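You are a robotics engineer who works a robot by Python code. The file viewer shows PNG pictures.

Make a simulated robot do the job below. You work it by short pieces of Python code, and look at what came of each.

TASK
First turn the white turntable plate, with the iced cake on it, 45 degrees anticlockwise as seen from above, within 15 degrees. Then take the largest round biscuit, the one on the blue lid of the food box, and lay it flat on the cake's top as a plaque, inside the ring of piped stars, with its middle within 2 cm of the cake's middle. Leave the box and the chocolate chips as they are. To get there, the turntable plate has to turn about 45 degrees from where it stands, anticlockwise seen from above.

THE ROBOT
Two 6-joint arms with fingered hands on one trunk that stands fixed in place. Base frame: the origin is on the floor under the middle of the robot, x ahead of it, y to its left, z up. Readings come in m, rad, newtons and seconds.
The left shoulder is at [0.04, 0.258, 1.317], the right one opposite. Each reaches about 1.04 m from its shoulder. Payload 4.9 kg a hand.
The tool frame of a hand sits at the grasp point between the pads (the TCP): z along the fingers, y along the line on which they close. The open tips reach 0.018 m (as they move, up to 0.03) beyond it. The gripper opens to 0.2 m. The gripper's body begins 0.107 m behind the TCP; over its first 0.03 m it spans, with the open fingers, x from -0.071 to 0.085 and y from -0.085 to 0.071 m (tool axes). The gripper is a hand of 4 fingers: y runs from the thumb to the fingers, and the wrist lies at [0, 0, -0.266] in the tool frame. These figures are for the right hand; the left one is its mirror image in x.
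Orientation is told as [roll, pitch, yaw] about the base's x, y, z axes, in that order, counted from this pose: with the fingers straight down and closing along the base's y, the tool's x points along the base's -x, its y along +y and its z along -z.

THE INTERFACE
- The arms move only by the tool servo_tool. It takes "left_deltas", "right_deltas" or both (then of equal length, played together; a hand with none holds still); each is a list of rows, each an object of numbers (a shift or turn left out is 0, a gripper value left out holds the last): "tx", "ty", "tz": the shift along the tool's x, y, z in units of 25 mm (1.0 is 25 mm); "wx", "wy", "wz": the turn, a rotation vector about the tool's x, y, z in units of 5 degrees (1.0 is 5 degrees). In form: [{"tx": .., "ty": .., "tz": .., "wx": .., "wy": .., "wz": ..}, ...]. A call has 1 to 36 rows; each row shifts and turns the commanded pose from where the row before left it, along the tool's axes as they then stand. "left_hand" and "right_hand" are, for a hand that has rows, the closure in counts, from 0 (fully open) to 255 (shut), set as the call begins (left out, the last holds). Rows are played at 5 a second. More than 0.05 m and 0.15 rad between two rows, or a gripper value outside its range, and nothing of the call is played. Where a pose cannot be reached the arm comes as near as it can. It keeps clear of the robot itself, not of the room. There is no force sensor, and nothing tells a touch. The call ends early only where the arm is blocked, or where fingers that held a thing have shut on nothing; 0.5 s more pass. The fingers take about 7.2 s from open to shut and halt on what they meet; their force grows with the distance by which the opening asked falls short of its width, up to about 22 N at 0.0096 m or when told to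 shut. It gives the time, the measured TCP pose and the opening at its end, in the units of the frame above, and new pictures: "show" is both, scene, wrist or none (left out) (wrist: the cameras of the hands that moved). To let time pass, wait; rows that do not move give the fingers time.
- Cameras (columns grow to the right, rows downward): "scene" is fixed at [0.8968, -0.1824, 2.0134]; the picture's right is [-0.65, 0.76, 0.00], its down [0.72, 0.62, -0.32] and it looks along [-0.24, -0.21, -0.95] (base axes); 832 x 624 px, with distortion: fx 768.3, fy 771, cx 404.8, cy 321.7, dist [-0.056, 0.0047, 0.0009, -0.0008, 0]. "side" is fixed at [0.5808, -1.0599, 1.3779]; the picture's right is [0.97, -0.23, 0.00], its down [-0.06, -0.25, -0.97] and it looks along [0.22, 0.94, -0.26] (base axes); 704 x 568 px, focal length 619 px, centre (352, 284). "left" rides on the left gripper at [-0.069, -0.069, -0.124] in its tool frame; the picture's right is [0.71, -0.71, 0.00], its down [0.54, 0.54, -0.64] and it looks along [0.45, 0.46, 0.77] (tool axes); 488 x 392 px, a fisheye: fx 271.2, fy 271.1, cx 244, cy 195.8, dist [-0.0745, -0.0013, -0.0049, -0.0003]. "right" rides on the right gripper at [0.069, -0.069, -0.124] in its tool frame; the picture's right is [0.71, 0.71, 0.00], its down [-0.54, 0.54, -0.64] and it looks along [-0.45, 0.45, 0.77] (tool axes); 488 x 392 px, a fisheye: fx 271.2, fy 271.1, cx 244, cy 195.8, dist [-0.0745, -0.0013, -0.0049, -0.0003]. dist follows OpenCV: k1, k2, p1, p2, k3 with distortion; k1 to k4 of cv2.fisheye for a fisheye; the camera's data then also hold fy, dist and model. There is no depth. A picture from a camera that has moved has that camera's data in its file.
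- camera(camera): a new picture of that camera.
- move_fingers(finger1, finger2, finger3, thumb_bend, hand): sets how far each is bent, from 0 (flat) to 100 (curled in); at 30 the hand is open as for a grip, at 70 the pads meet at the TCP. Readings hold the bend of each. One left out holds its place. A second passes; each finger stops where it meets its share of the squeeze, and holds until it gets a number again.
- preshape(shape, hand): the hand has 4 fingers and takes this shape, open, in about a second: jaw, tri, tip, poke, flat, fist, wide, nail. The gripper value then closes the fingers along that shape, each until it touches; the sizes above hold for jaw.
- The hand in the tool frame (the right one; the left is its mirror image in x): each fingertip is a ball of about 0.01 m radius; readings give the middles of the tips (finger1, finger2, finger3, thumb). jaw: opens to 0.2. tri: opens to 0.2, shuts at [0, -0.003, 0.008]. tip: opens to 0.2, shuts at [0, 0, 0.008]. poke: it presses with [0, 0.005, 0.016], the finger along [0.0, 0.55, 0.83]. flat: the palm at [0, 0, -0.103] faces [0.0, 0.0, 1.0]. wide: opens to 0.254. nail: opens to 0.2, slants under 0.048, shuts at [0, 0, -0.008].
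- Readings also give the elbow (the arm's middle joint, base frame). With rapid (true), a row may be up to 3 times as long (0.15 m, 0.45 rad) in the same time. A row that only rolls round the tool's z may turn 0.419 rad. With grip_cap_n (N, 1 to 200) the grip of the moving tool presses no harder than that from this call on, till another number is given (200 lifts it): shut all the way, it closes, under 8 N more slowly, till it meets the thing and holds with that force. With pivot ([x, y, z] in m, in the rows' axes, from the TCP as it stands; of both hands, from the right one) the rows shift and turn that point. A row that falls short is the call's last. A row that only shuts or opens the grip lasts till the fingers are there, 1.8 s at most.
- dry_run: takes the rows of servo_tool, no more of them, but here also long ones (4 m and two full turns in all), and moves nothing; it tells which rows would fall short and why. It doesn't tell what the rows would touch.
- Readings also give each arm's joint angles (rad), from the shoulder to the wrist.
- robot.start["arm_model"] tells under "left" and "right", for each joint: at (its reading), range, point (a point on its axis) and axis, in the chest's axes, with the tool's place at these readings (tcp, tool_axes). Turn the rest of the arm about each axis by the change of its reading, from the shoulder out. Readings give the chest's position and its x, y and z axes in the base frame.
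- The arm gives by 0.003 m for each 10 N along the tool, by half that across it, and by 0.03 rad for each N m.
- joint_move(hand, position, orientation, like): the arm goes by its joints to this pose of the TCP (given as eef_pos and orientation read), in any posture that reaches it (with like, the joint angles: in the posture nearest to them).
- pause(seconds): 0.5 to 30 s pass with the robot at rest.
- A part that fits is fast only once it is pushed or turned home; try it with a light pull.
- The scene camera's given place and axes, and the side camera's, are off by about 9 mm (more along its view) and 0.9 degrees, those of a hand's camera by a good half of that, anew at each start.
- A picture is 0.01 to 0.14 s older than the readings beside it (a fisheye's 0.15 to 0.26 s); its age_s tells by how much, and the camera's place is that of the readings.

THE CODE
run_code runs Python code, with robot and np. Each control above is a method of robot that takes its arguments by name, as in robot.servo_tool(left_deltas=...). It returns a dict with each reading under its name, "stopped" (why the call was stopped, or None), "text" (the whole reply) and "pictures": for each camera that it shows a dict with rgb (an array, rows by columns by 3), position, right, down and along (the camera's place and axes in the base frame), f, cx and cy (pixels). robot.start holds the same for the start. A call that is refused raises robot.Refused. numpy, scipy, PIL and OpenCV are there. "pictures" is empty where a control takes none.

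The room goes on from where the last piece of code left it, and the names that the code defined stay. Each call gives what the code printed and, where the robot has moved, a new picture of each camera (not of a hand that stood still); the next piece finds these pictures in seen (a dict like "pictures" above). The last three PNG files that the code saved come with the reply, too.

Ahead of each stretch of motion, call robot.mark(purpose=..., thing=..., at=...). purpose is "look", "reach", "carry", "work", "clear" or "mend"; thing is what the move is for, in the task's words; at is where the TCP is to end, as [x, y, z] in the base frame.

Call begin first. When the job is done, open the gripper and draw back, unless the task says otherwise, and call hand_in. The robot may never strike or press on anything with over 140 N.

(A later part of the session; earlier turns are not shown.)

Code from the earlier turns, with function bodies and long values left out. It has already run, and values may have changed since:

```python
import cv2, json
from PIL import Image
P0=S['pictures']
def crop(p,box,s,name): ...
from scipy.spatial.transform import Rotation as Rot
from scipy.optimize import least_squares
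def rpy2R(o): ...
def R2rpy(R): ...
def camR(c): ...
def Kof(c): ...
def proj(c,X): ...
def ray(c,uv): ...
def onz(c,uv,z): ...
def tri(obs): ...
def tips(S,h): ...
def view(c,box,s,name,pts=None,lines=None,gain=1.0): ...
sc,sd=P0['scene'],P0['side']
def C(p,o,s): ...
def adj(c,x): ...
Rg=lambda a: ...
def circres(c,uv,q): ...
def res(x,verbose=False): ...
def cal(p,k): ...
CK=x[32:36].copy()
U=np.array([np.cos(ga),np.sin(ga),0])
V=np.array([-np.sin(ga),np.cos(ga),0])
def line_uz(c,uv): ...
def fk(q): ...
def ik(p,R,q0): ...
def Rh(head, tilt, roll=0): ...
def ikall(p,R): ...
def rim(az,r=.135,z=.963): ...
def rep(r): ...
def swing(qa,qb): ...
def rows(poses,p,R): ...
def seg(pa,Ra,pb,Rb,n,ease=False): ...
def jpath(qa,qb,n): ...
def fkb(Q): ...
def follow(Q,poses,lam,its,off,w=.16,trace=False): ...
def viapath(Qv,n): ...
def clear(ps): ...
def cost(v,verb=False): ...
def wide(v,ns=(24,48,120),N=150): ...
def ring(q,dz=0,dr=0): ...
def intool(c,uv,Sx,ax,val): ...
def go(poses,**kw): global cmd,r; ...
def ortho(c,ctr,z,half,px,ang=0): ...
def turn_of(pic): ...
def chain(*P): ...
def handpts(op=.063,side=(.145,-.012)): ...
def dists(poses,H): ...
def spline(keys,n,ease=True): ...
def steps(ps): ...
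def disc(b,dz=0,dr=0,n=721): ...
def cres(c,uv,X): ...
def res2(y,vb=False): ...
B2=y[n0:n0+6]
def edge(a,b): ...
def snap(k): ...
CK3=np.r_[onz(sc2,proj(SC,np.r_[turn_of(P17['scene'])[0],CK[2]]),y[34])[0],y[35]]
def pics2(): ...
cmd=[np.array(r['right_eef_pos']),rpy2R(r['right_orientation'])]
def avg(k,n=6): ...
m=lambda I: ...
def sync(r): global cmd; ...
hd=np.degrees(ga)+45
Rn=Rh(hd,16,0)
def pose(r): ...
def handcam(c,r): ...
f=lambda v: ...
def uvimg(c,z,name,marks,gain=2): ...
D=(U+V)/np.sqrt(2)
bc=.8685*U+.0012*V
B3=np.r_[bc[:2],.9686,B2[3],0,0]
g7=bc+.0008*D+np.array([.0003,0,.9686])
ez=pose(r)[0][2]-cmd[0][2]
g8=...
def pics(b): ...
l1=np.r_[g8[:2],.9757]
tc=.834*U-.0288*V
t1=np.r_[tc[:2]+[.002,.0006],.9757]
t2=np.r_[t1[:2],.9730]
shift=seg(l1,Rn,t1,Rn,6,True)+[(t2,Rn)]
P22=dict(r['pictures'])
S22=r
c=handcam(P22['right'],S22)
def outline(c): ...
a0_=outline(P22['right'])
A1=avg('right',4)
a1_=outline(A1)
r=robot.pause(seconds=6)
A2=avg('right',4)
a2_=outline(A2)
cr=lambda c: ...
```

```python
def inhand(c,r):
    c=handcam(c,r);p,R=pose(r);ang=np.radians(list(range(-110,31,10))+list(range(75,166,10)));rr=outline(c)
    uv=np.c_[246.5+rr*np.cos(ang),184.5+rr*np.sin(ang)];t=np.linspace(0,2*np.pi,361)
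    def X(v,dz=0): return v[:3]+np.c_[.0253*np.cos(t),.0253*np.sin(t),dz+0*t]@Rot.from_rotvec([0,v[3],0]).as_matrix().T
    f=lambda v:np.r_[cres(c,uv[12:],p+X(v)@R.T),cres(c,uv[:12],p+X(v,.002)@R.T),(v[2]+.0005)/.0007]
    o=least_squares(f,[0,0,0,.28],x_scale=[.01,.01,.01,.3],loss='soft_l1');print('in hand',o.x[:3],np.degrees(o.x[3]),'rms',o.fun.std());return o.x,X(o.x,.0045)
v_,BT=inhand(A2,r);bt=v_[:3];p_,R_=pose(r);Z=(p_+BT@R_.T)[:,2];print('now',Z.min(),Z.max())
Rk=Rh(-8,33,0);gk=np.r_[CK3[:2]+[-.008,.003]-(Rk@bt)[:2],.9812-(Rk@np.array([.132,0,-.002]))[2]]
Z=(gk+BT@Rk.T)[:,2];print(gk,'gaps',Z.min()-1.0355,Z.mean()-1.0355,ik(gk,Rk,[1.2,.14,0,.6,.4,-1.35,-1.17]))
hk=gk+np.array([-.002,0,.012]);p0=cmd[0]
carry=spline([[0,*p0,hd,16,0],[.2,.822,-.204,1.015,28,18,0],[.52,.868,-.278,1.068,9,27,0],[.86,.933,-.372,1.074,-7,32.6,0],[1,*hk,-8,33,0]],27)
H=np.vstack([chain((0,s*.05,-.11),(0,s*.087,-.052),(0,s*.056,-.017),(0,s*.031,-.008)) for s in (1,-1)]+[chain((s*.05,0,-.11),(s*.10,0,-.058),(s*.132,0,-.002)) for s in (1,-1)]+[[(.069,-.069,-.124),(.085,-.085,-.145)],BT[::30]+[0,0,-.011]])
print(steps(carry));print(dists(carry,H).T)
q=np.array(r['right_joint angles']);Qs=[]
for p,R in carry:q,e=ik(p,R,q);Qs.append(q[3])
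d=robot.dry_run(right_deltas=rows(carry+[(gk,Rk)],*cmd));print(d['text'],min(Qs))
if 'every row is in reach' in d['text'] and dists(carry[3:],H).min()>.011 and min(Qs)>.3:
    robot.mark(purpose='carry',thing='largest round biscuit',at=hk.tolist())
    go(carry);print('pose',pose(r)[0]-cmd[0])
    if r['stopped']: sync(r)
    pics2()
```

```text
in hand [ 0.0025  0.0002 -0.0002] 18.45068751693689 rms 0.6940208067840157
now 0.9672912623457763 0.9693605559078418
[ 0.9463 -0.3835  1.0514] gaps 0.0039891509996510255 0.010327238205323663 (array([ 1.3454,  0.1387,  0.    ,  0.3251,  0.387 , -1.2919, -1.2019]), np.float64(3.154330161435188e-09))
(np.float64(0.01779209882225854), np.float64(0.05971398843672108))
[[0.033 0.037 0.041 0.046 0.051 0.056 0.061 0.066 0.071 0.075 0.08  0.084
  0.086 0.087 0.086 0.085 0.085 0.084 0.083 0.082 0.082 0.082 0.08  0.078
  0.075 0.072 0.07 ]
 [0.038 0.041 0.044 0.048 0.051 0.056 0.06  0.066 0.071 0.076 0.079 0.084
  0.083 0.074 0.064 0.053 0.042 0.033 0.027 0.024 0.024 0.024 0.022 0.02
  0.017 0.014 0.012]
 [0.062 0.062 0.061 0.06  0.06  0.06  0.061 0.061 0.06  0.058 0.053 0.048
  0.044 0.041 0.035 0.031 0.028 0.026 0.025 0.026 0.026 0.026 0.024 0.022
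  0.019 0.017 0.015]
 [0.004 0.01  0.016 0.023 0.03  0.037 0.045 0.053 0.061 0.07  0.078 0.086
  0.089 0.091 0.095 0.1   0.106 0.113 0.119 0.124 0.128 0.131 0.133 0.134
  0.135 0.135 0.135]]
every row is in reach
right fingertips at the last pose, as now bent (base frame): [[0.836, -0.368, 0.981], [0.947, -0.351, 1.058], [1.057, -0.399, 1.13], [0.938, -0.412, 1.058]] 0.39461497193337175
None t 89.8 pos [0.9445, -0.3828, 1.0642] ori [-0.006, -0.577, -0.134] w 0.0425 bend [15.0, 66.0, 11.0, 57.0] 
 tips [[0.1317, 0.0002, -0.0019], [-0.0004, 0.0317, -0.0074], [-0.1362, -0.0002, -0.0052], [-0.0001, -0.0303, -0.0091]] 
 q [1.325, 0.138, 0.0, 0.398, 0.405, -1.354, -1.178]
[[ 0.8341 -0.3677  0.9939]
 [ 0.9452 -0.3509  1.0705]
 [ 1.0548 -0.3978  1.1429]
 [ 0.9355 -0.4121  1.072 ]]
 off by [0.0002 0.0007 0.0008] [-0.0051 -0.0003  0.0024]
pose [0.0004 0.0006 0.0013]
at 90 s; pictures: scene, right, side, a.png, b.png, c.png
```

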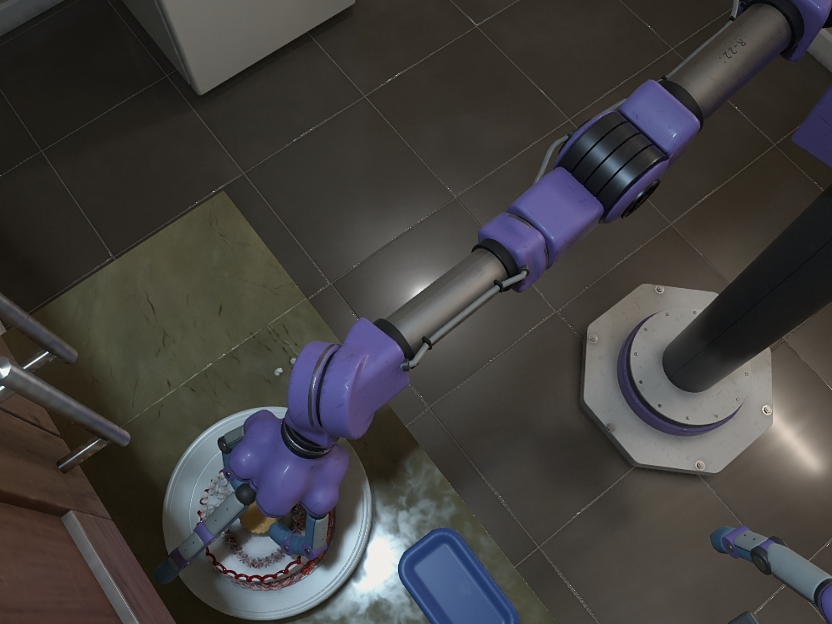

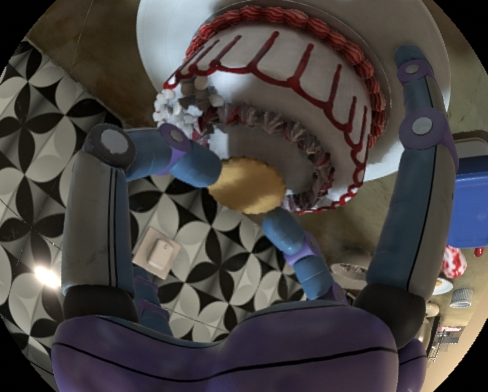

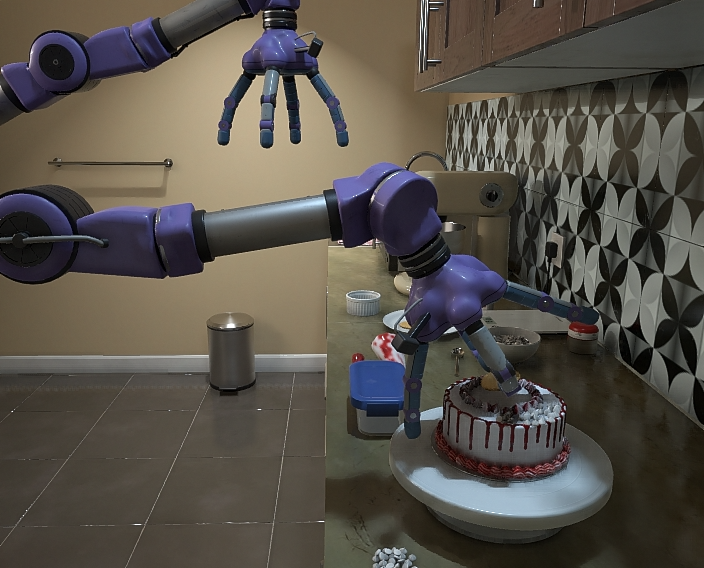

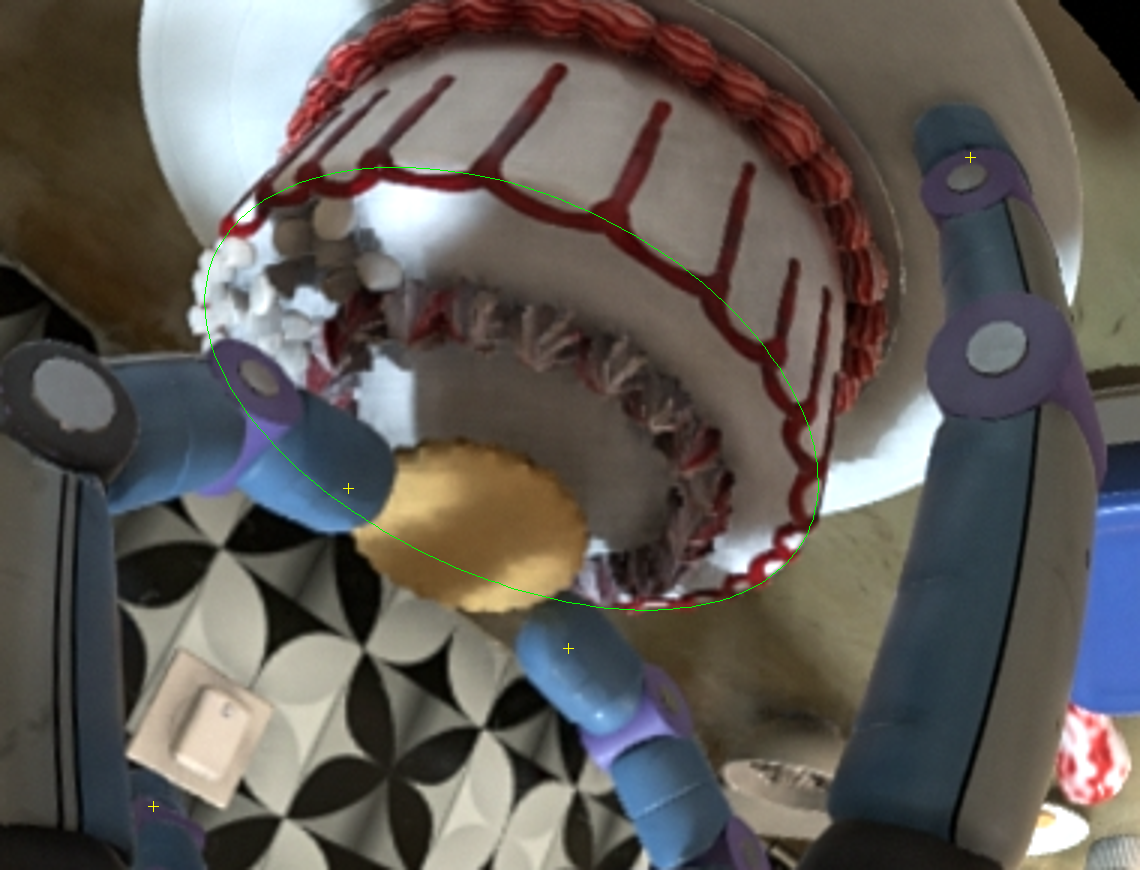

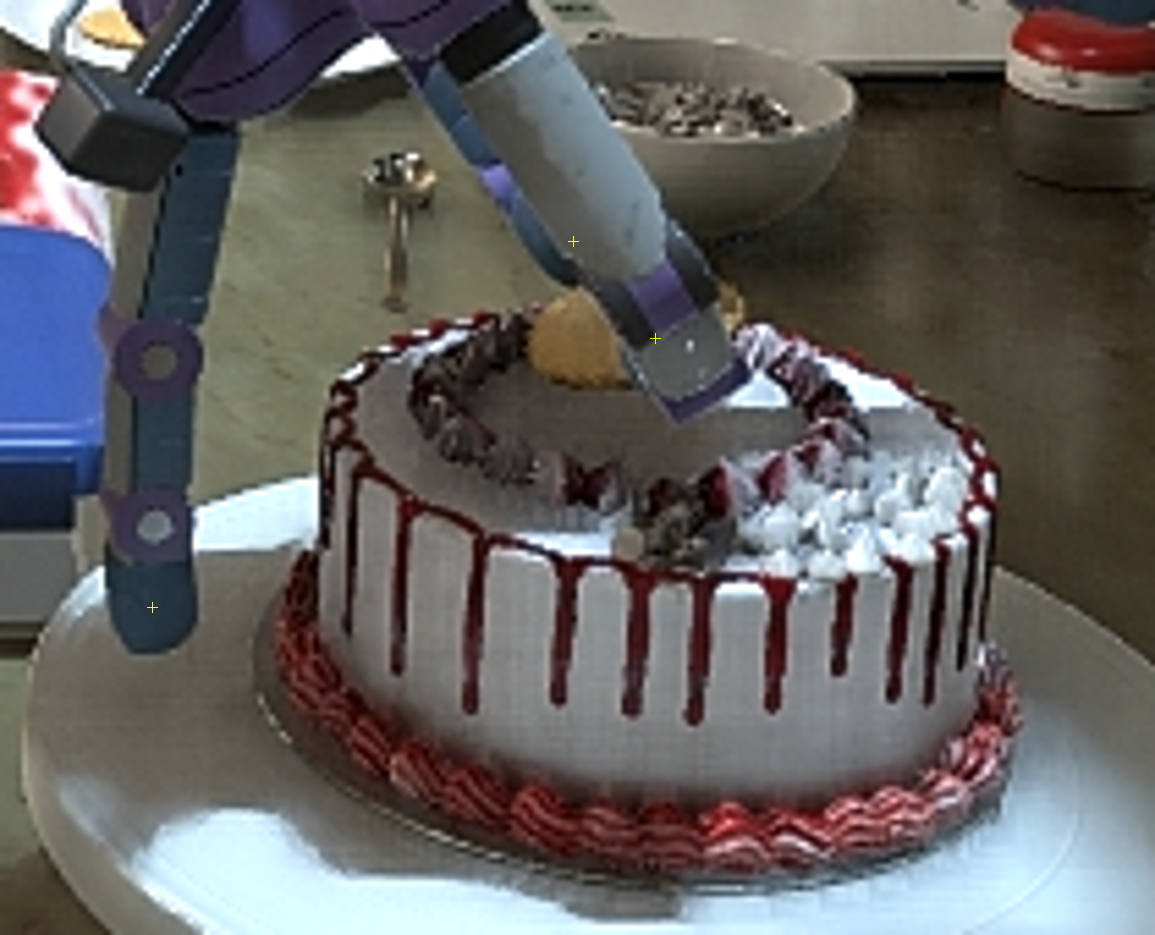

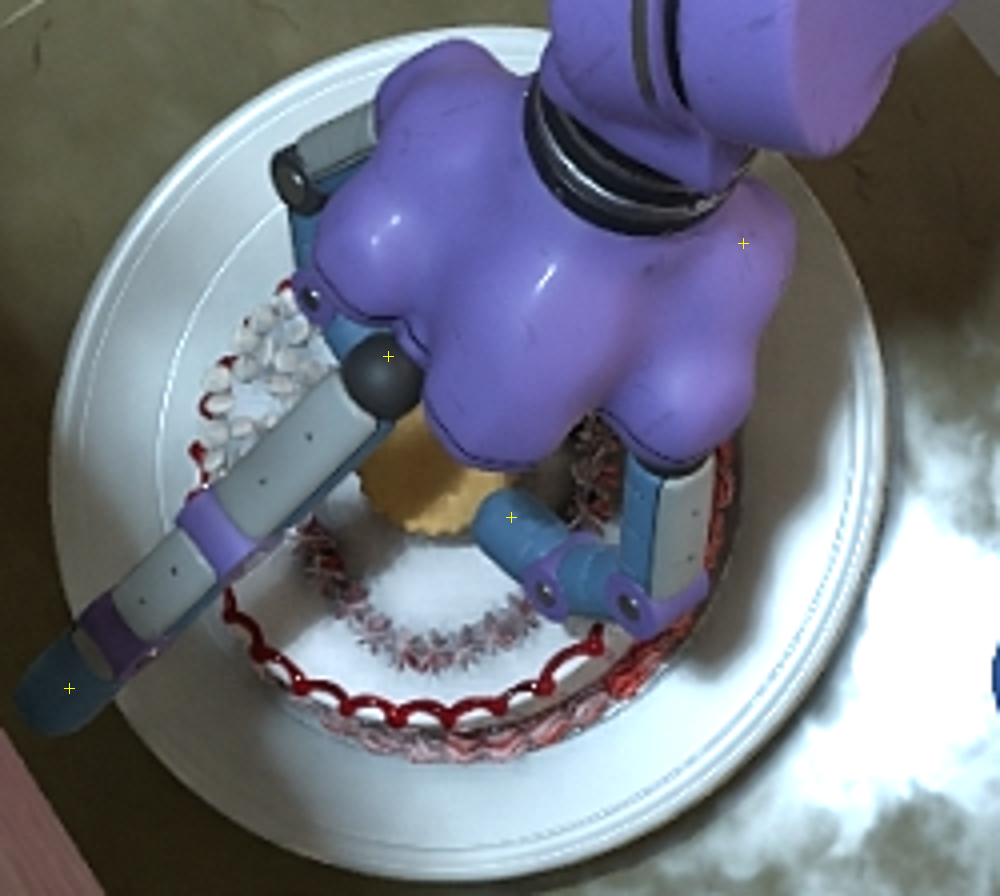

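```python
gk=np.array([.9463,-.3838,1.0503]);print(ik(gk,Rk,r['right_joint angles']))
robot.mark(purpose='carry',thing='largest round biscuit',at=gk.tolist())
go(seg(*cmd,gk,Rk,5,True));print('pose',pose(r)[0]-cmd[0])
p_,R_=pose(r);Z=(p_+BT@R_.T);print('gaps',Z[:,2].min()-1.0355,Z[:,2].mean()-1.0355,'offset',Z.mean(0)[:2]-CK3[:2])
pics2()
```

```text
(array([ 1.346 ,  0.139 ,  0.    ,  0.3212,  0.3859, -1.2877, -1.2039]), np.float64(8.312684970496095e-11))
None t 91.1 pos [0.947, -0.3838, 1.0507] ori [-0.006, -0.577, -0.134] w 0.0425 bend [15.0, 66.0, 11.0, 57.0] 
 tips [[0.1317, 0.0002, -0.0019], [-0.0004, 0.0317, -0.0074], [-0.1362, -0.0002, -0.0052], [-0.0001, -0.0303, -0.0091]] 
 q [1.358, 0.136, 0.0, 0.302, 0.374, -1.276, -1.206]
[[ 0.8366 -0.3687  0.9804]
 [ 0.9477 -0.3519  1.057 ]
 [ 1.0573 -0.3988  1.1294]
 [ 0.938  -0.4131  1.0585]]
 off by [0.0007 0.     0.0004] [-0.0051 -0.0003  0.0024]
pose [0.001  0.0005 0.0011]
gaps 0.003907903548245217 0.010286544426985067 offset [-0.006  0.003]
at 91 s; pictures: scene, right, side, a.png, b.png, c.png
```

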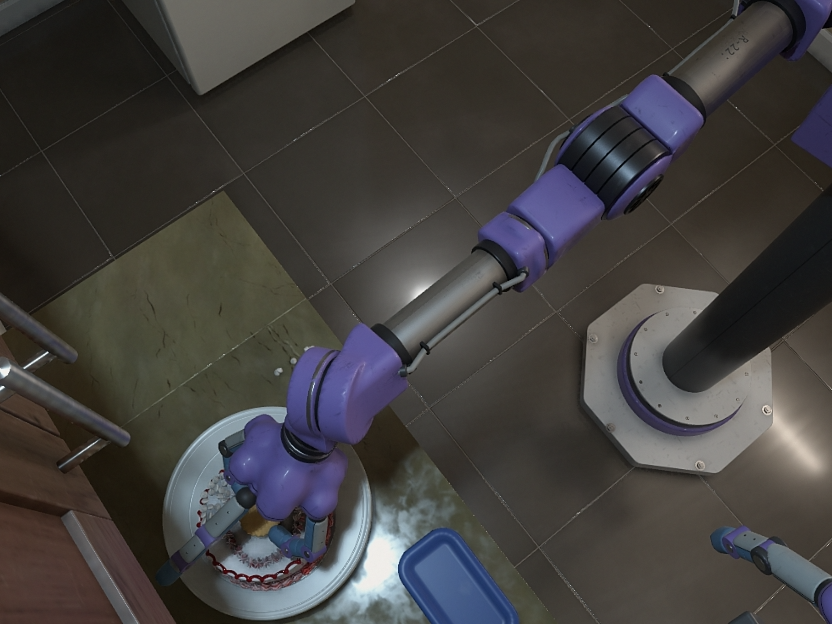

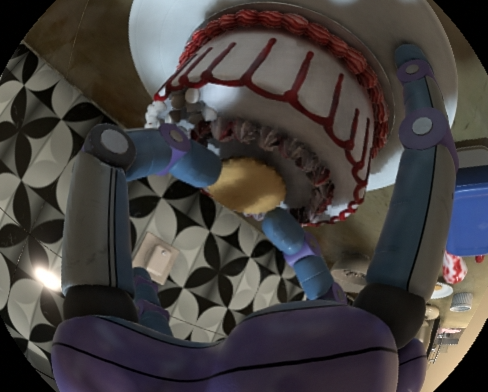

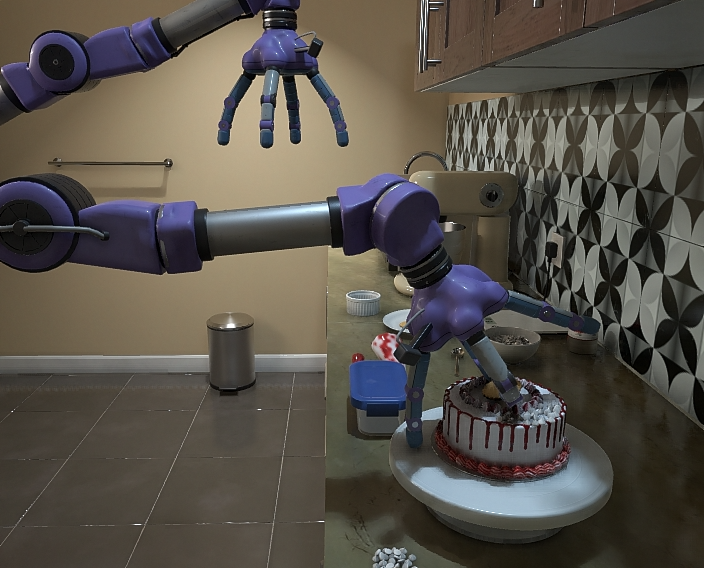

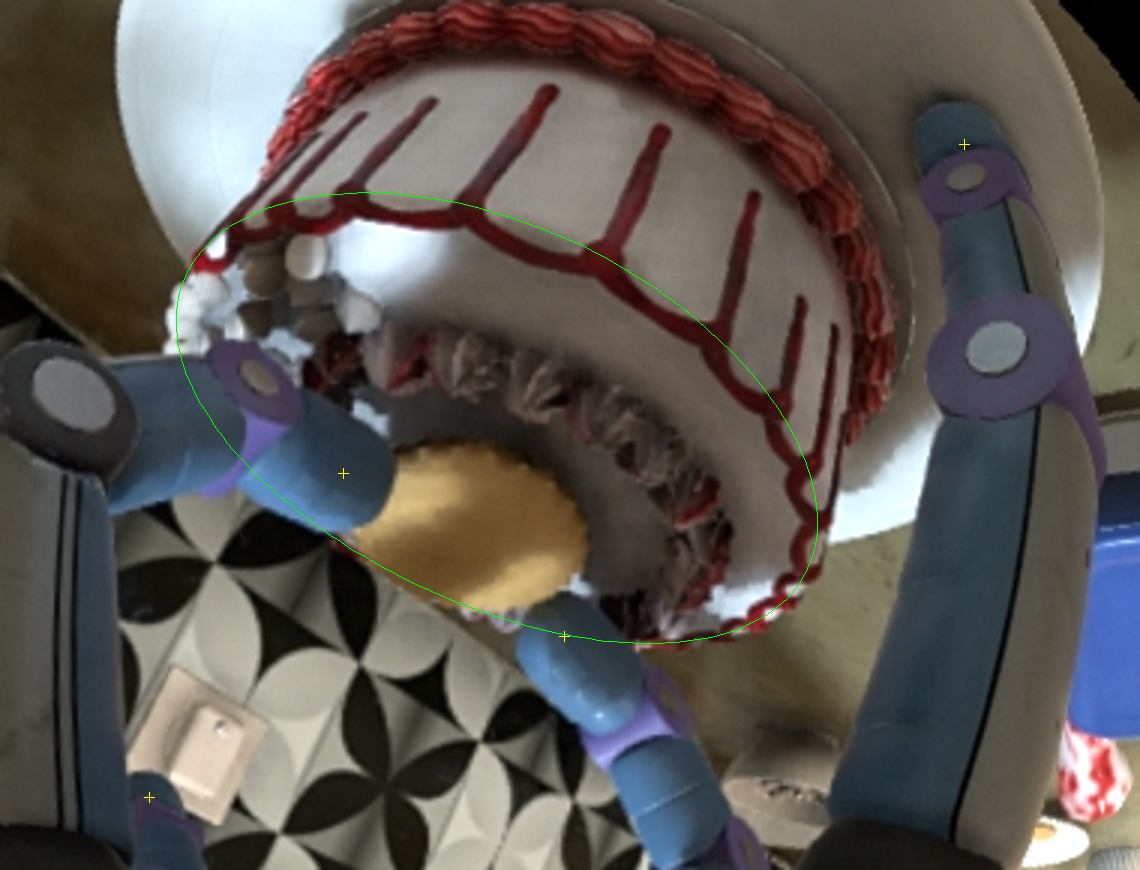

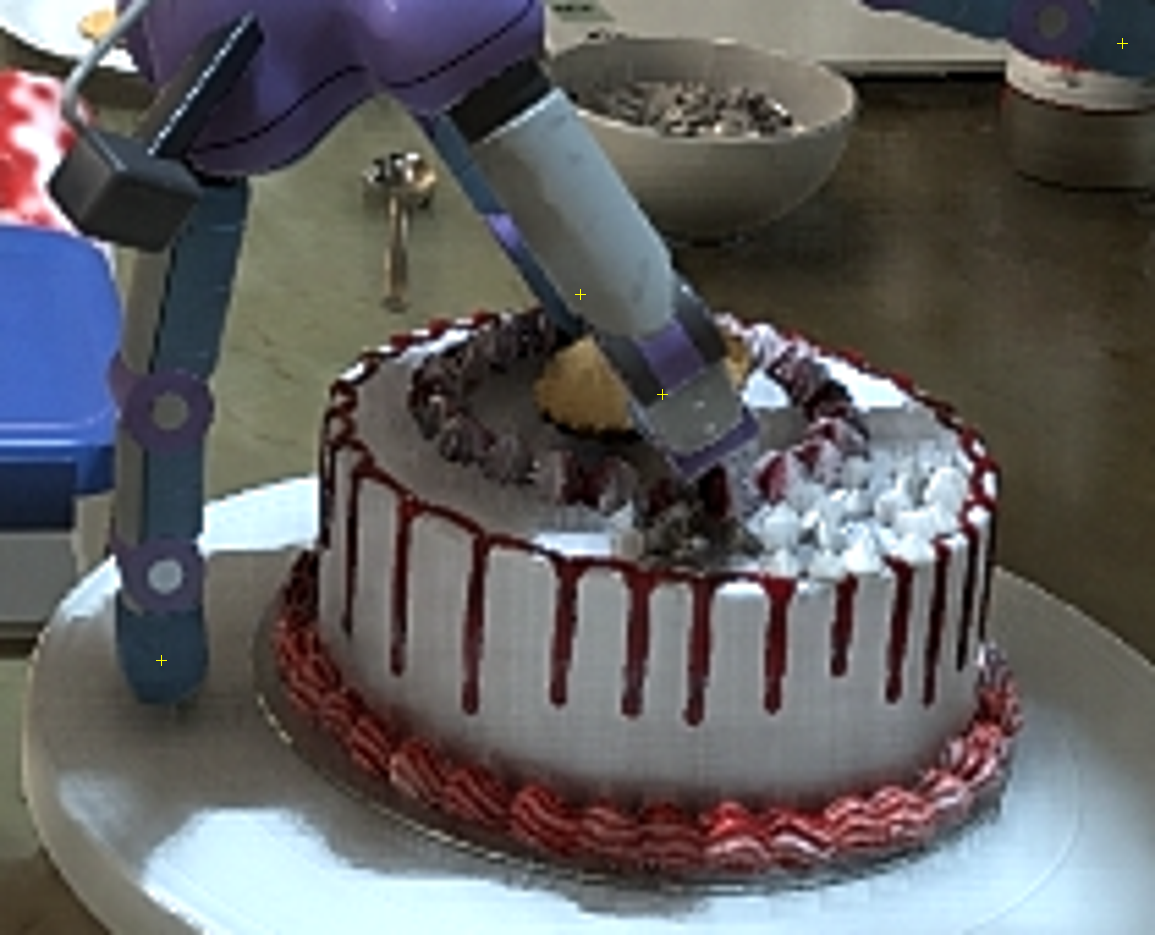

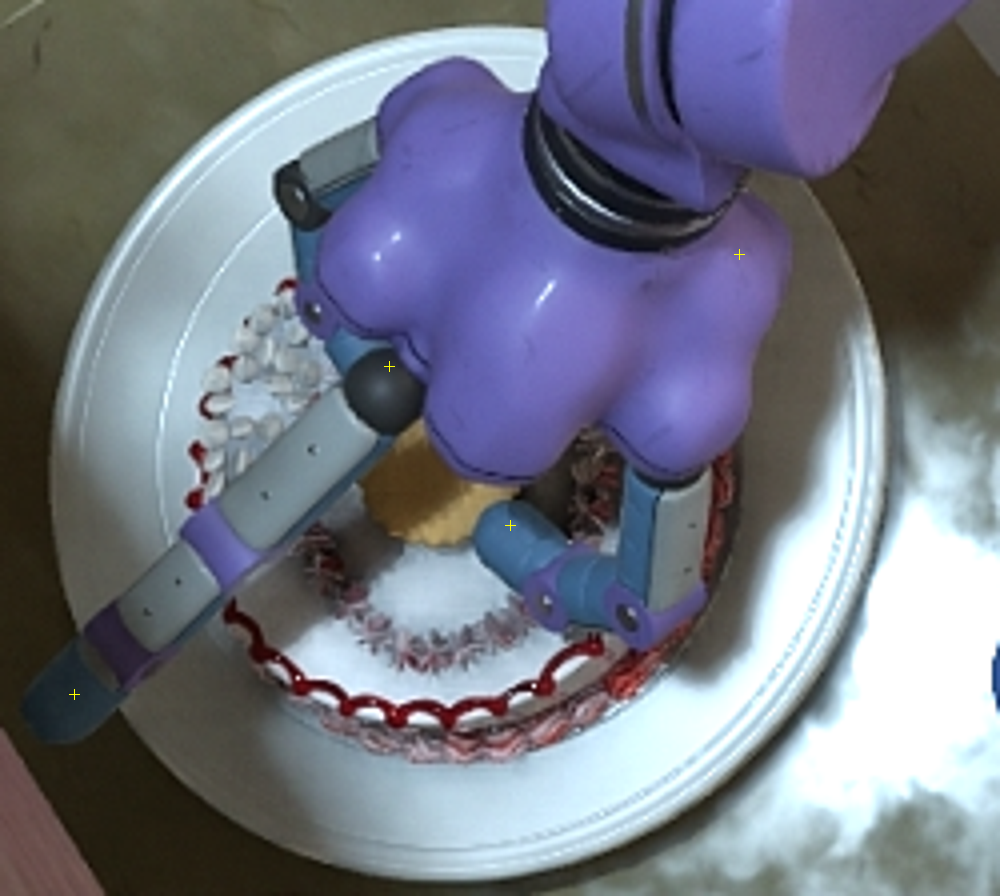

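```python
robot.mark(purpose='clear',thing='largest round biscuit',at=gk.tolist())
go([tuple(cmd)]*3,right_hand=192)
if r['stopped']: sync(r)
pics2()
```

```text
None t 92.7 pos [0.9467, -0.3843, 1.0504] ori [-0.006, -0.576, -0.135] w 0.0499 bend [0.0, 65.0, 0.0, 54.0] 
 tips [[0.1434, 0.0004, -0.0111], [0.0002, 0.0337, -0.0068], [-0.1464, 0.0, -0.0151], [-0.0003, -0.034, -0.0064]] 
 q [1.356, 0.138, 0.0, 0.304, 0.375, -1.278, -1.206]
[[ 0.8216 -0.3668  0.9816]
 [ 0.9475 -0.3504  1.0558]
 [ 1.0602 -0.3996  1.1428]
 [ 0.9388 -0.4175  1.0561]]
 off by [ 0.0004 -0.0005  0.0001] [-0.005   0.0006  0.0014]
at 93 s; pictures: scene, right, side, a.png, b.png, c.png
```

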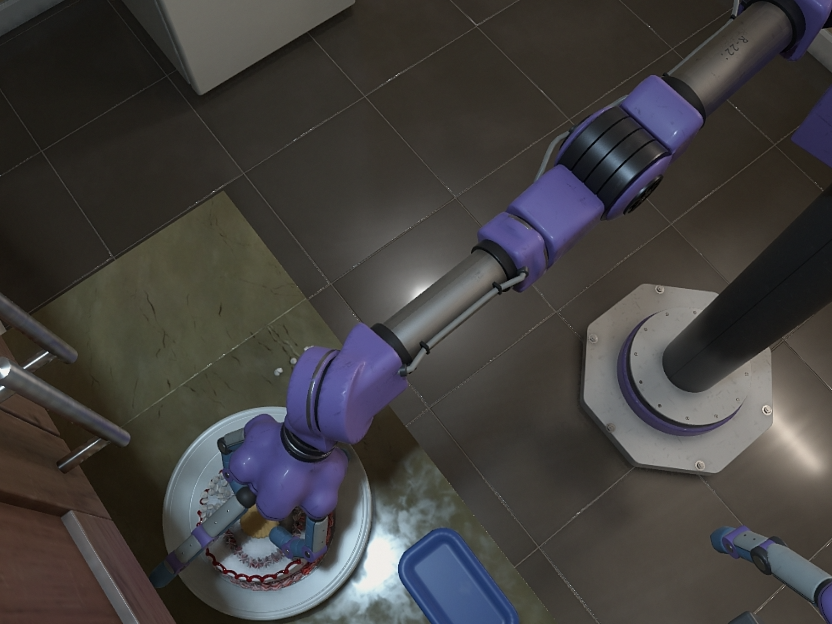

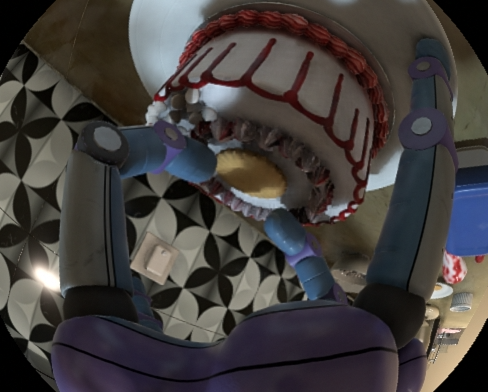

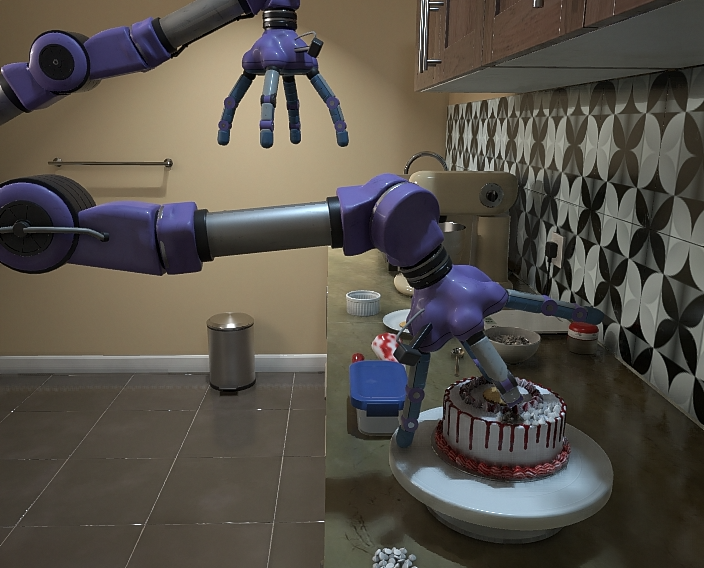

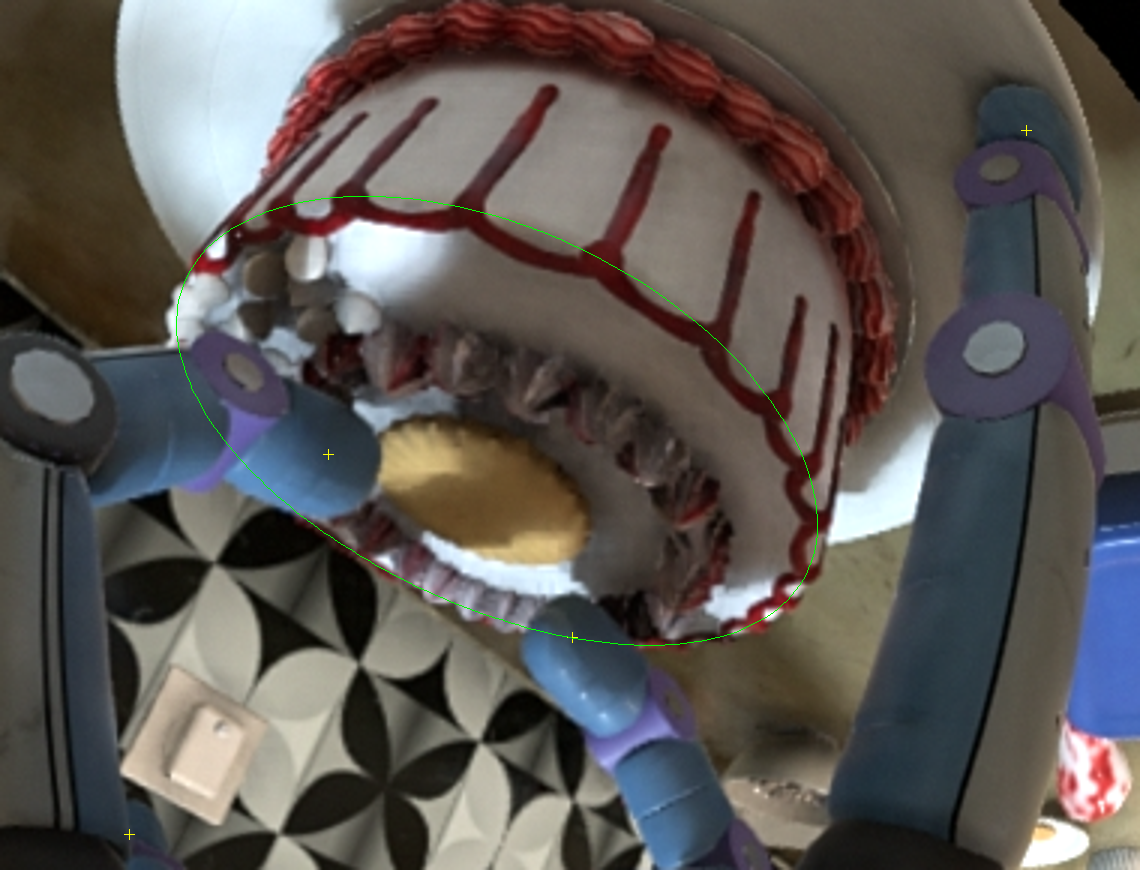

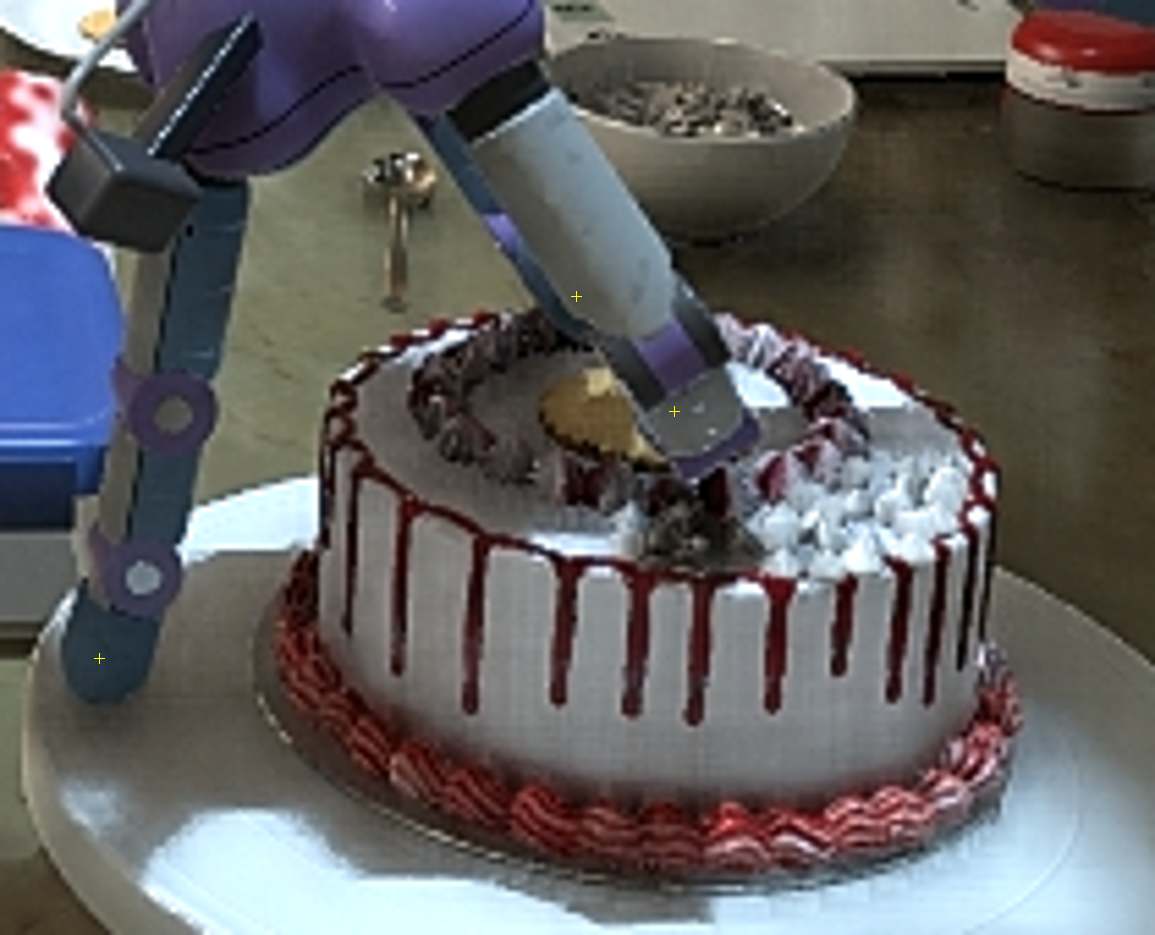

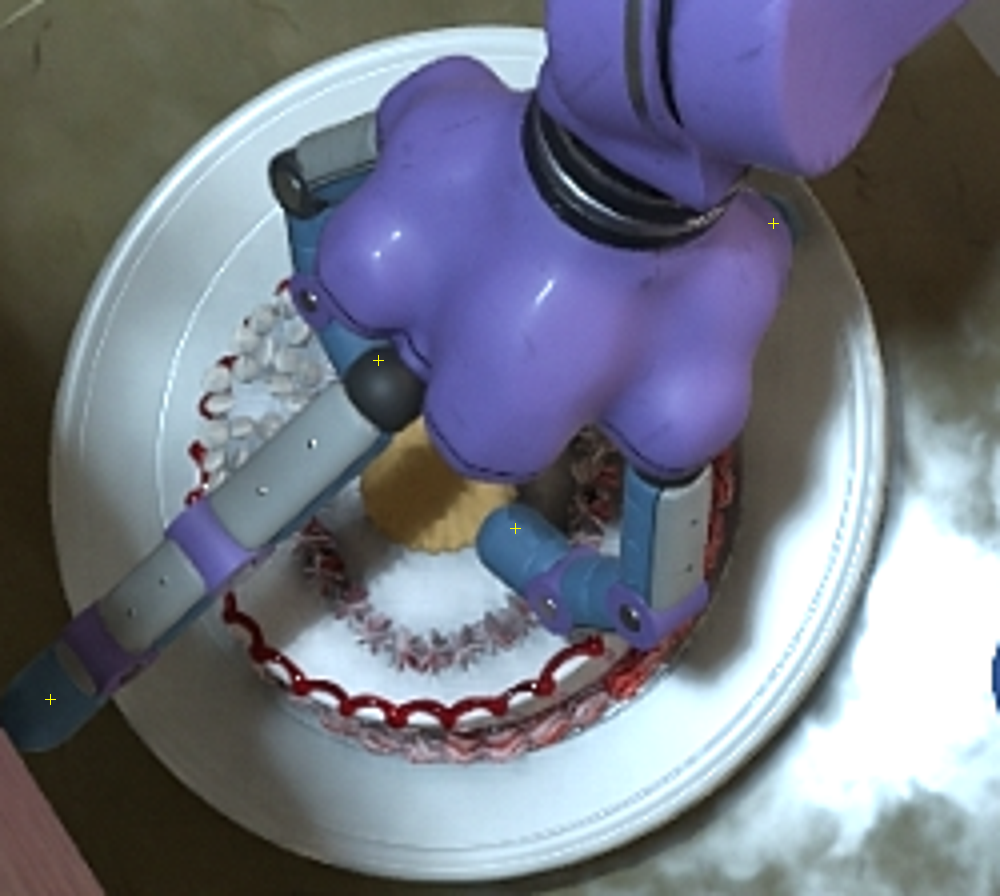

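```python
u1=gk+np.array([-.012,.001,.035]);end=np.array([.72,-.37,1.14]);Re=Rh(-8,45,0)
a=seg(*cmd,u1,Rk,4);b=spline([[0,*u1,-8,33,0],[.3,.885,-.378,1.125,-8,35,0],[1,*end,-8,45,0]],18)
d=robot.dry_run(right_deltas=rows(a+b,*cmd));print(d['text'])
if 'every row is in reach' in d['text']:
    robot.mark(purpose='clear',thing='iced cake',at=end.tolist())
    go(a);go(b,right_hand=0,grip_cap_n=200)
```

```text
every row is in reach
right fingertips at the last pose, as now bent (base frame): [[0.612, -0.355, 1.047], [0.72, -0.336, 1.145], [0.814, -0.383, 1.254], [0.711, -0.403, 1.145]]
None t 93.9 pos [0.9342, -0.3825, 1.086] ori [-0.007, -0.578, -0.137] w 0.0499 bend [0.0, 65.0, 0.0, 54.0] 
 tips [[0.1468, 0.0003, -0.0135], [0.0002, 0.0337, -0.0068], [-0.1463, 0.0, -0.013], [-0.0003, -0.034, -0.0064]] 
 q [1.262, 0.143, 0.0, 0.571, 0.464, -1.494, -1.122]
[[ 0.8051 -0.3643  1.0171]
 [ 0.9351 -0.3486  1.0914]
 [ 1.0486 -0.3982  1.1768]
 [ 0.9262 -0.4157  1.0917]]
 off by [-0.0001  0.0003  0.0007] [-0.0061 -0.0012 -0.0012]
None t 97.9 pos [0.7211, -0.3704, 1.14] ori [-0.001, -0.785, -0.14] w 0.1998 bend [0.0, 30.0, 0.0, 30.0] 
 tips [[0.1468, 0.0003, -0.0135], [-0.0003, 0.1104, 0.0077], [-0.1463, 0.0, -0.013], [0.0, -0.1096, 0.0077]] 
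 q [0.581, 0.316, 0.0, 1.901, 0.927, -2.096, -0.668]
[[ 0.6089 -0.3543  1.0458]
 [ 0.7422 -0.2619  1.1347]
 [ 0.8145 -0.3835  1.2526]
 [ 0.7111 -0.4797  1.1346]]
 off by [ 0.0011 -0.0004  0.    ] [-0.0006  0.0005 -0.0011]
at 98 s; pictures: scene, right, side
```

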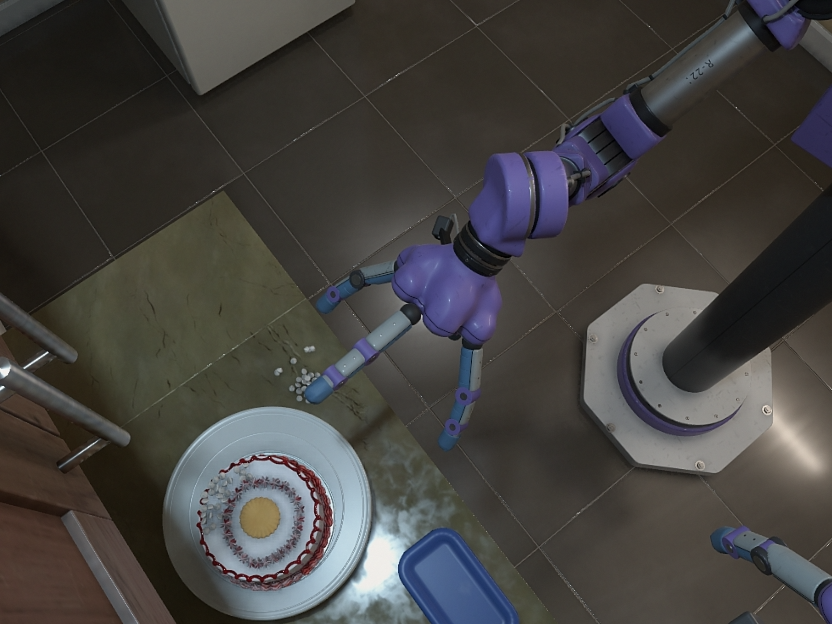

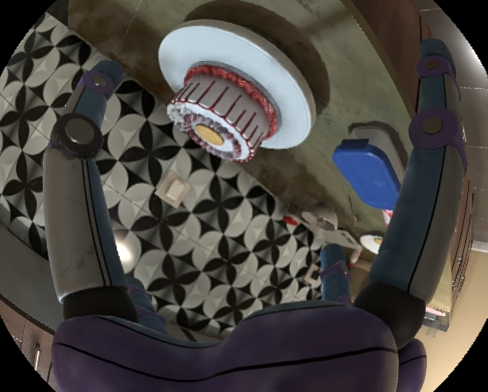

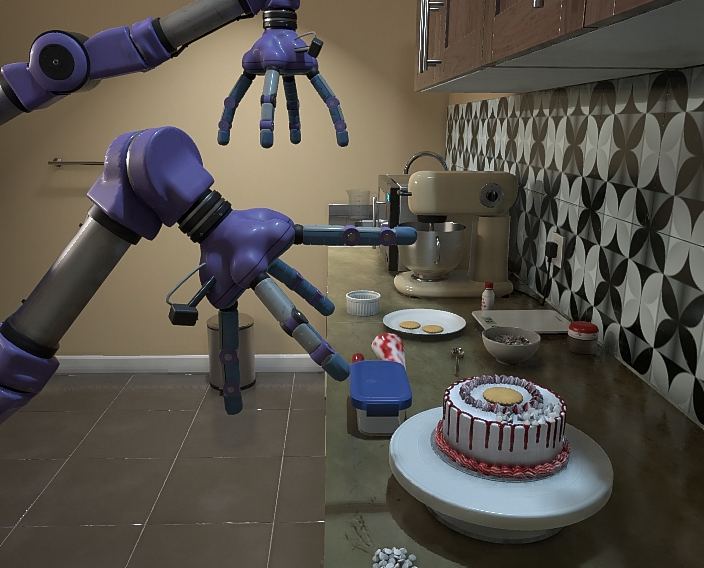

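```python
PF=dict(seen);ckf,angf,e=turn_of(PF['scene']);print('turn',angf,e)
cf=cal(PF['scene'],'scene');I,rr=ortho(cf,ckf,CK[2]+.005,.08,.00016);I=I.astype(int)
m=(I[...,1]-I[...,2]>25)&(rr<.045);yy,xx=np.nonzero(m);o_=np.array([xx.mean()-500,500-yy.mean()])*.00016;print('biscuit offset',o_,np.linalg.norm(o_),'diameter',2*np.sqrt(m.sum()/np.pi)*.00016)
def blue(p):
    A=np.asarray(p['rgb']).astype(int)[515:560,390:470];m=(A[...,2]-A[...,0]>35)&(A[...,0]<130);y_,x_=np.nonzero(m);return x_.mean(),y_.mean(),m.sum()
print('lid px',blue(sc),blue(PF['scene']))
Image.fromarray(I.astype(np.uint8)).save('a.png')
two=lambda k,b,s:Image.fromarray(cv2.resize(np.hstack([np.asarray(P[k]['rgb'])[b[1]:b[3],b[0]:b[2]] for P in (P0,PF)]).astype(np.uint8),None,fx=s,fy=s,interpolation=cv2.INTER_CUBIC))
two('side',(335,345,620,568),2.6).save('b.png');two('scene',(155,335,525,624),2).save('c.png')
```

```text
turn 45.693430427013 0.2226302910649735
biscuit offset [-0.0012  0.003 ] 0.0032594927737813993 diameter 0.04816038611507929
lid px (np.float64(47.67270375161708), np.float64(31.609961190168175), np.int64(1546)) (np.float64(48.4140127388535), np.float64(31.713375796178344), np.int64(1570))
at 98 s; pictures: a.png, b.png, c.png
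```

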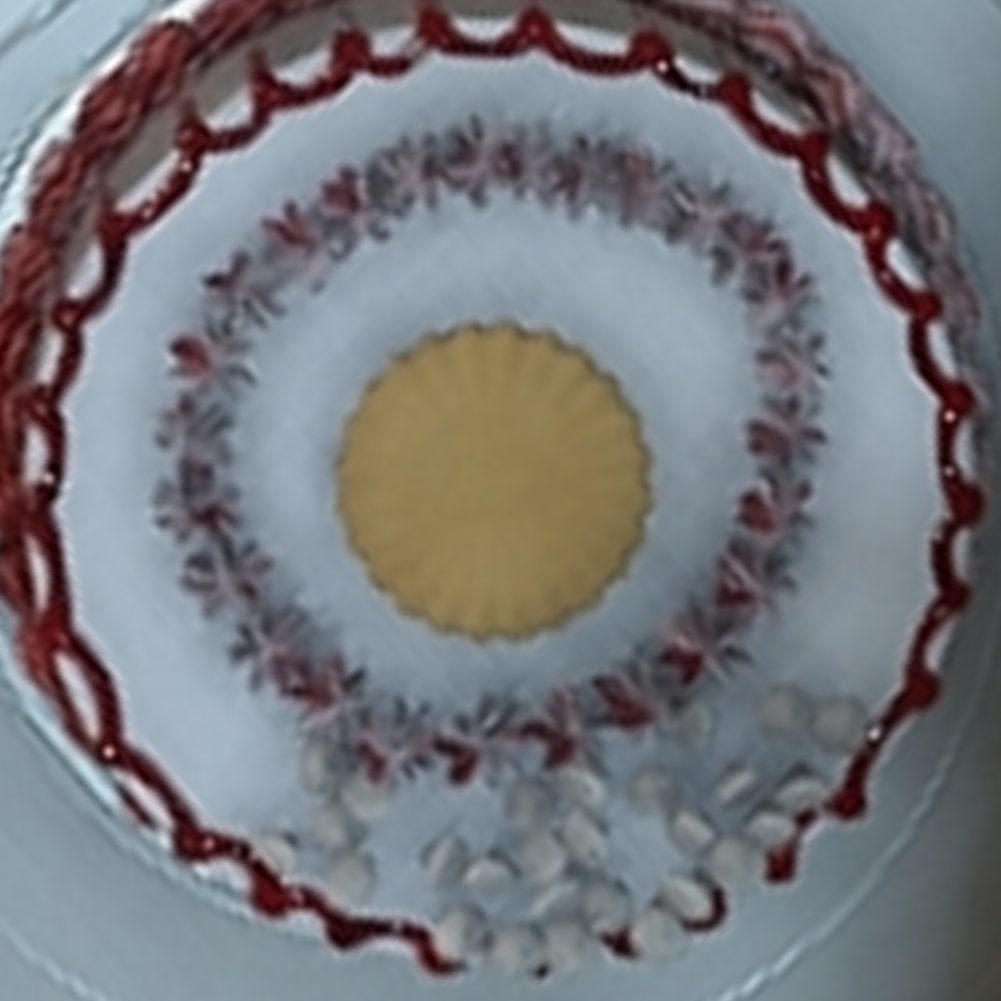

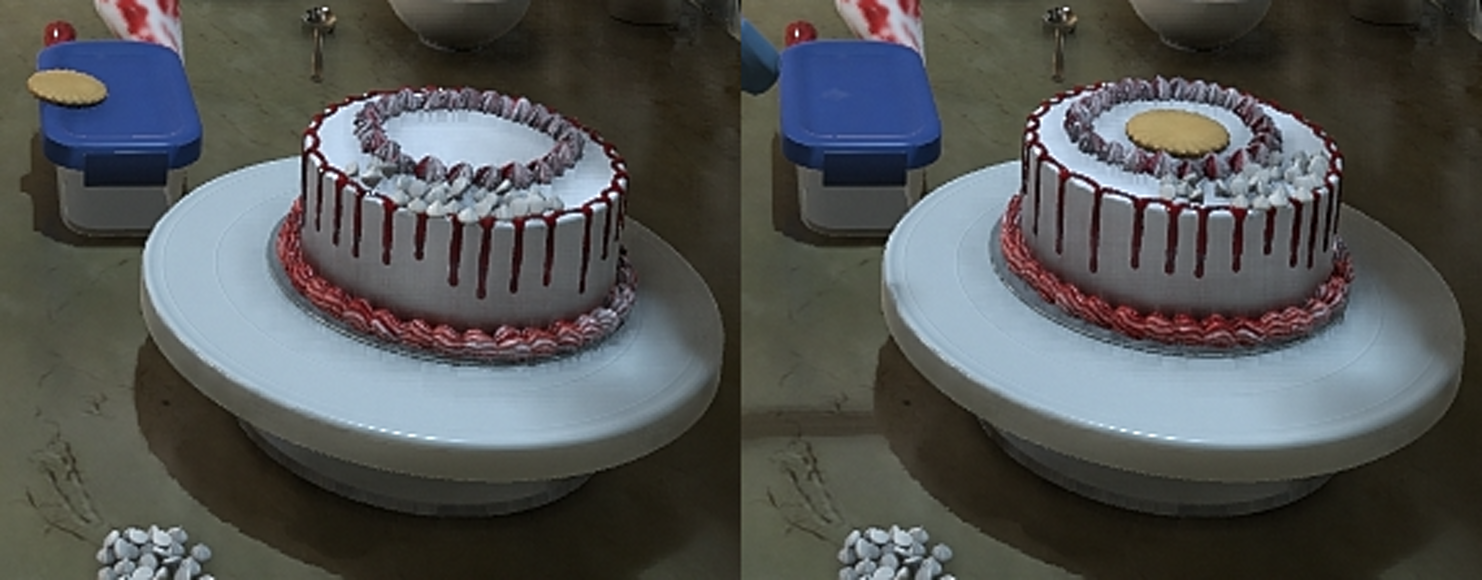

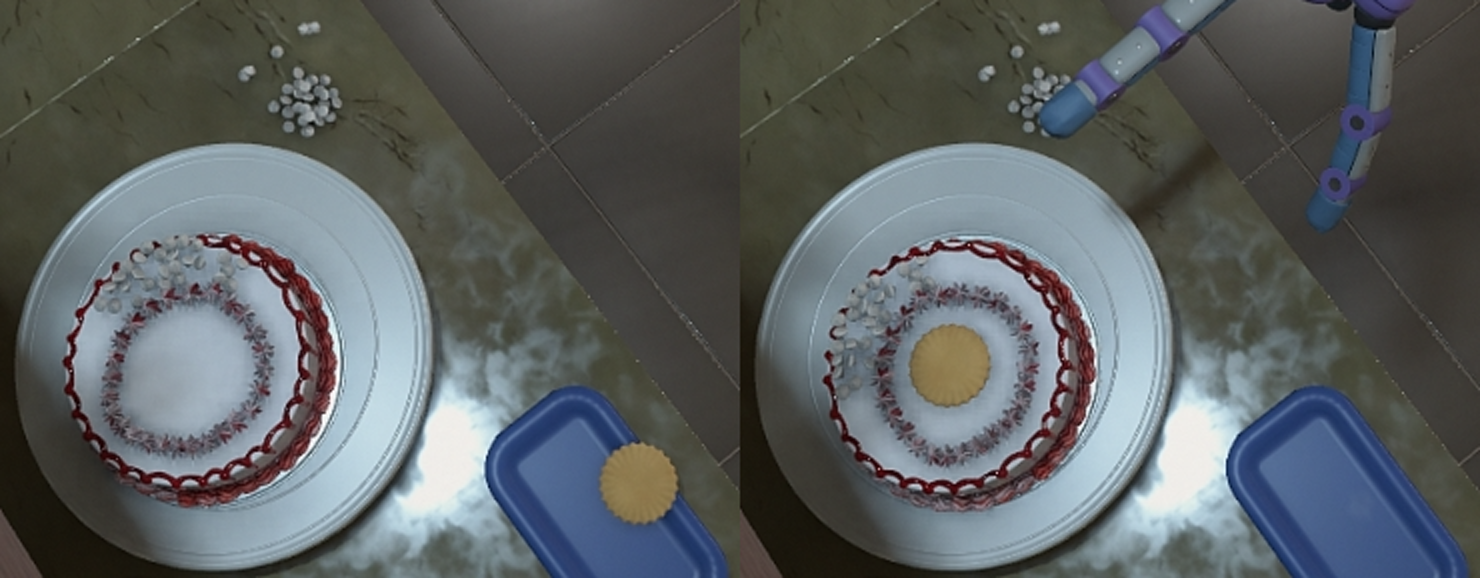

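Request:
hand_in()

```text
Handed in.
```

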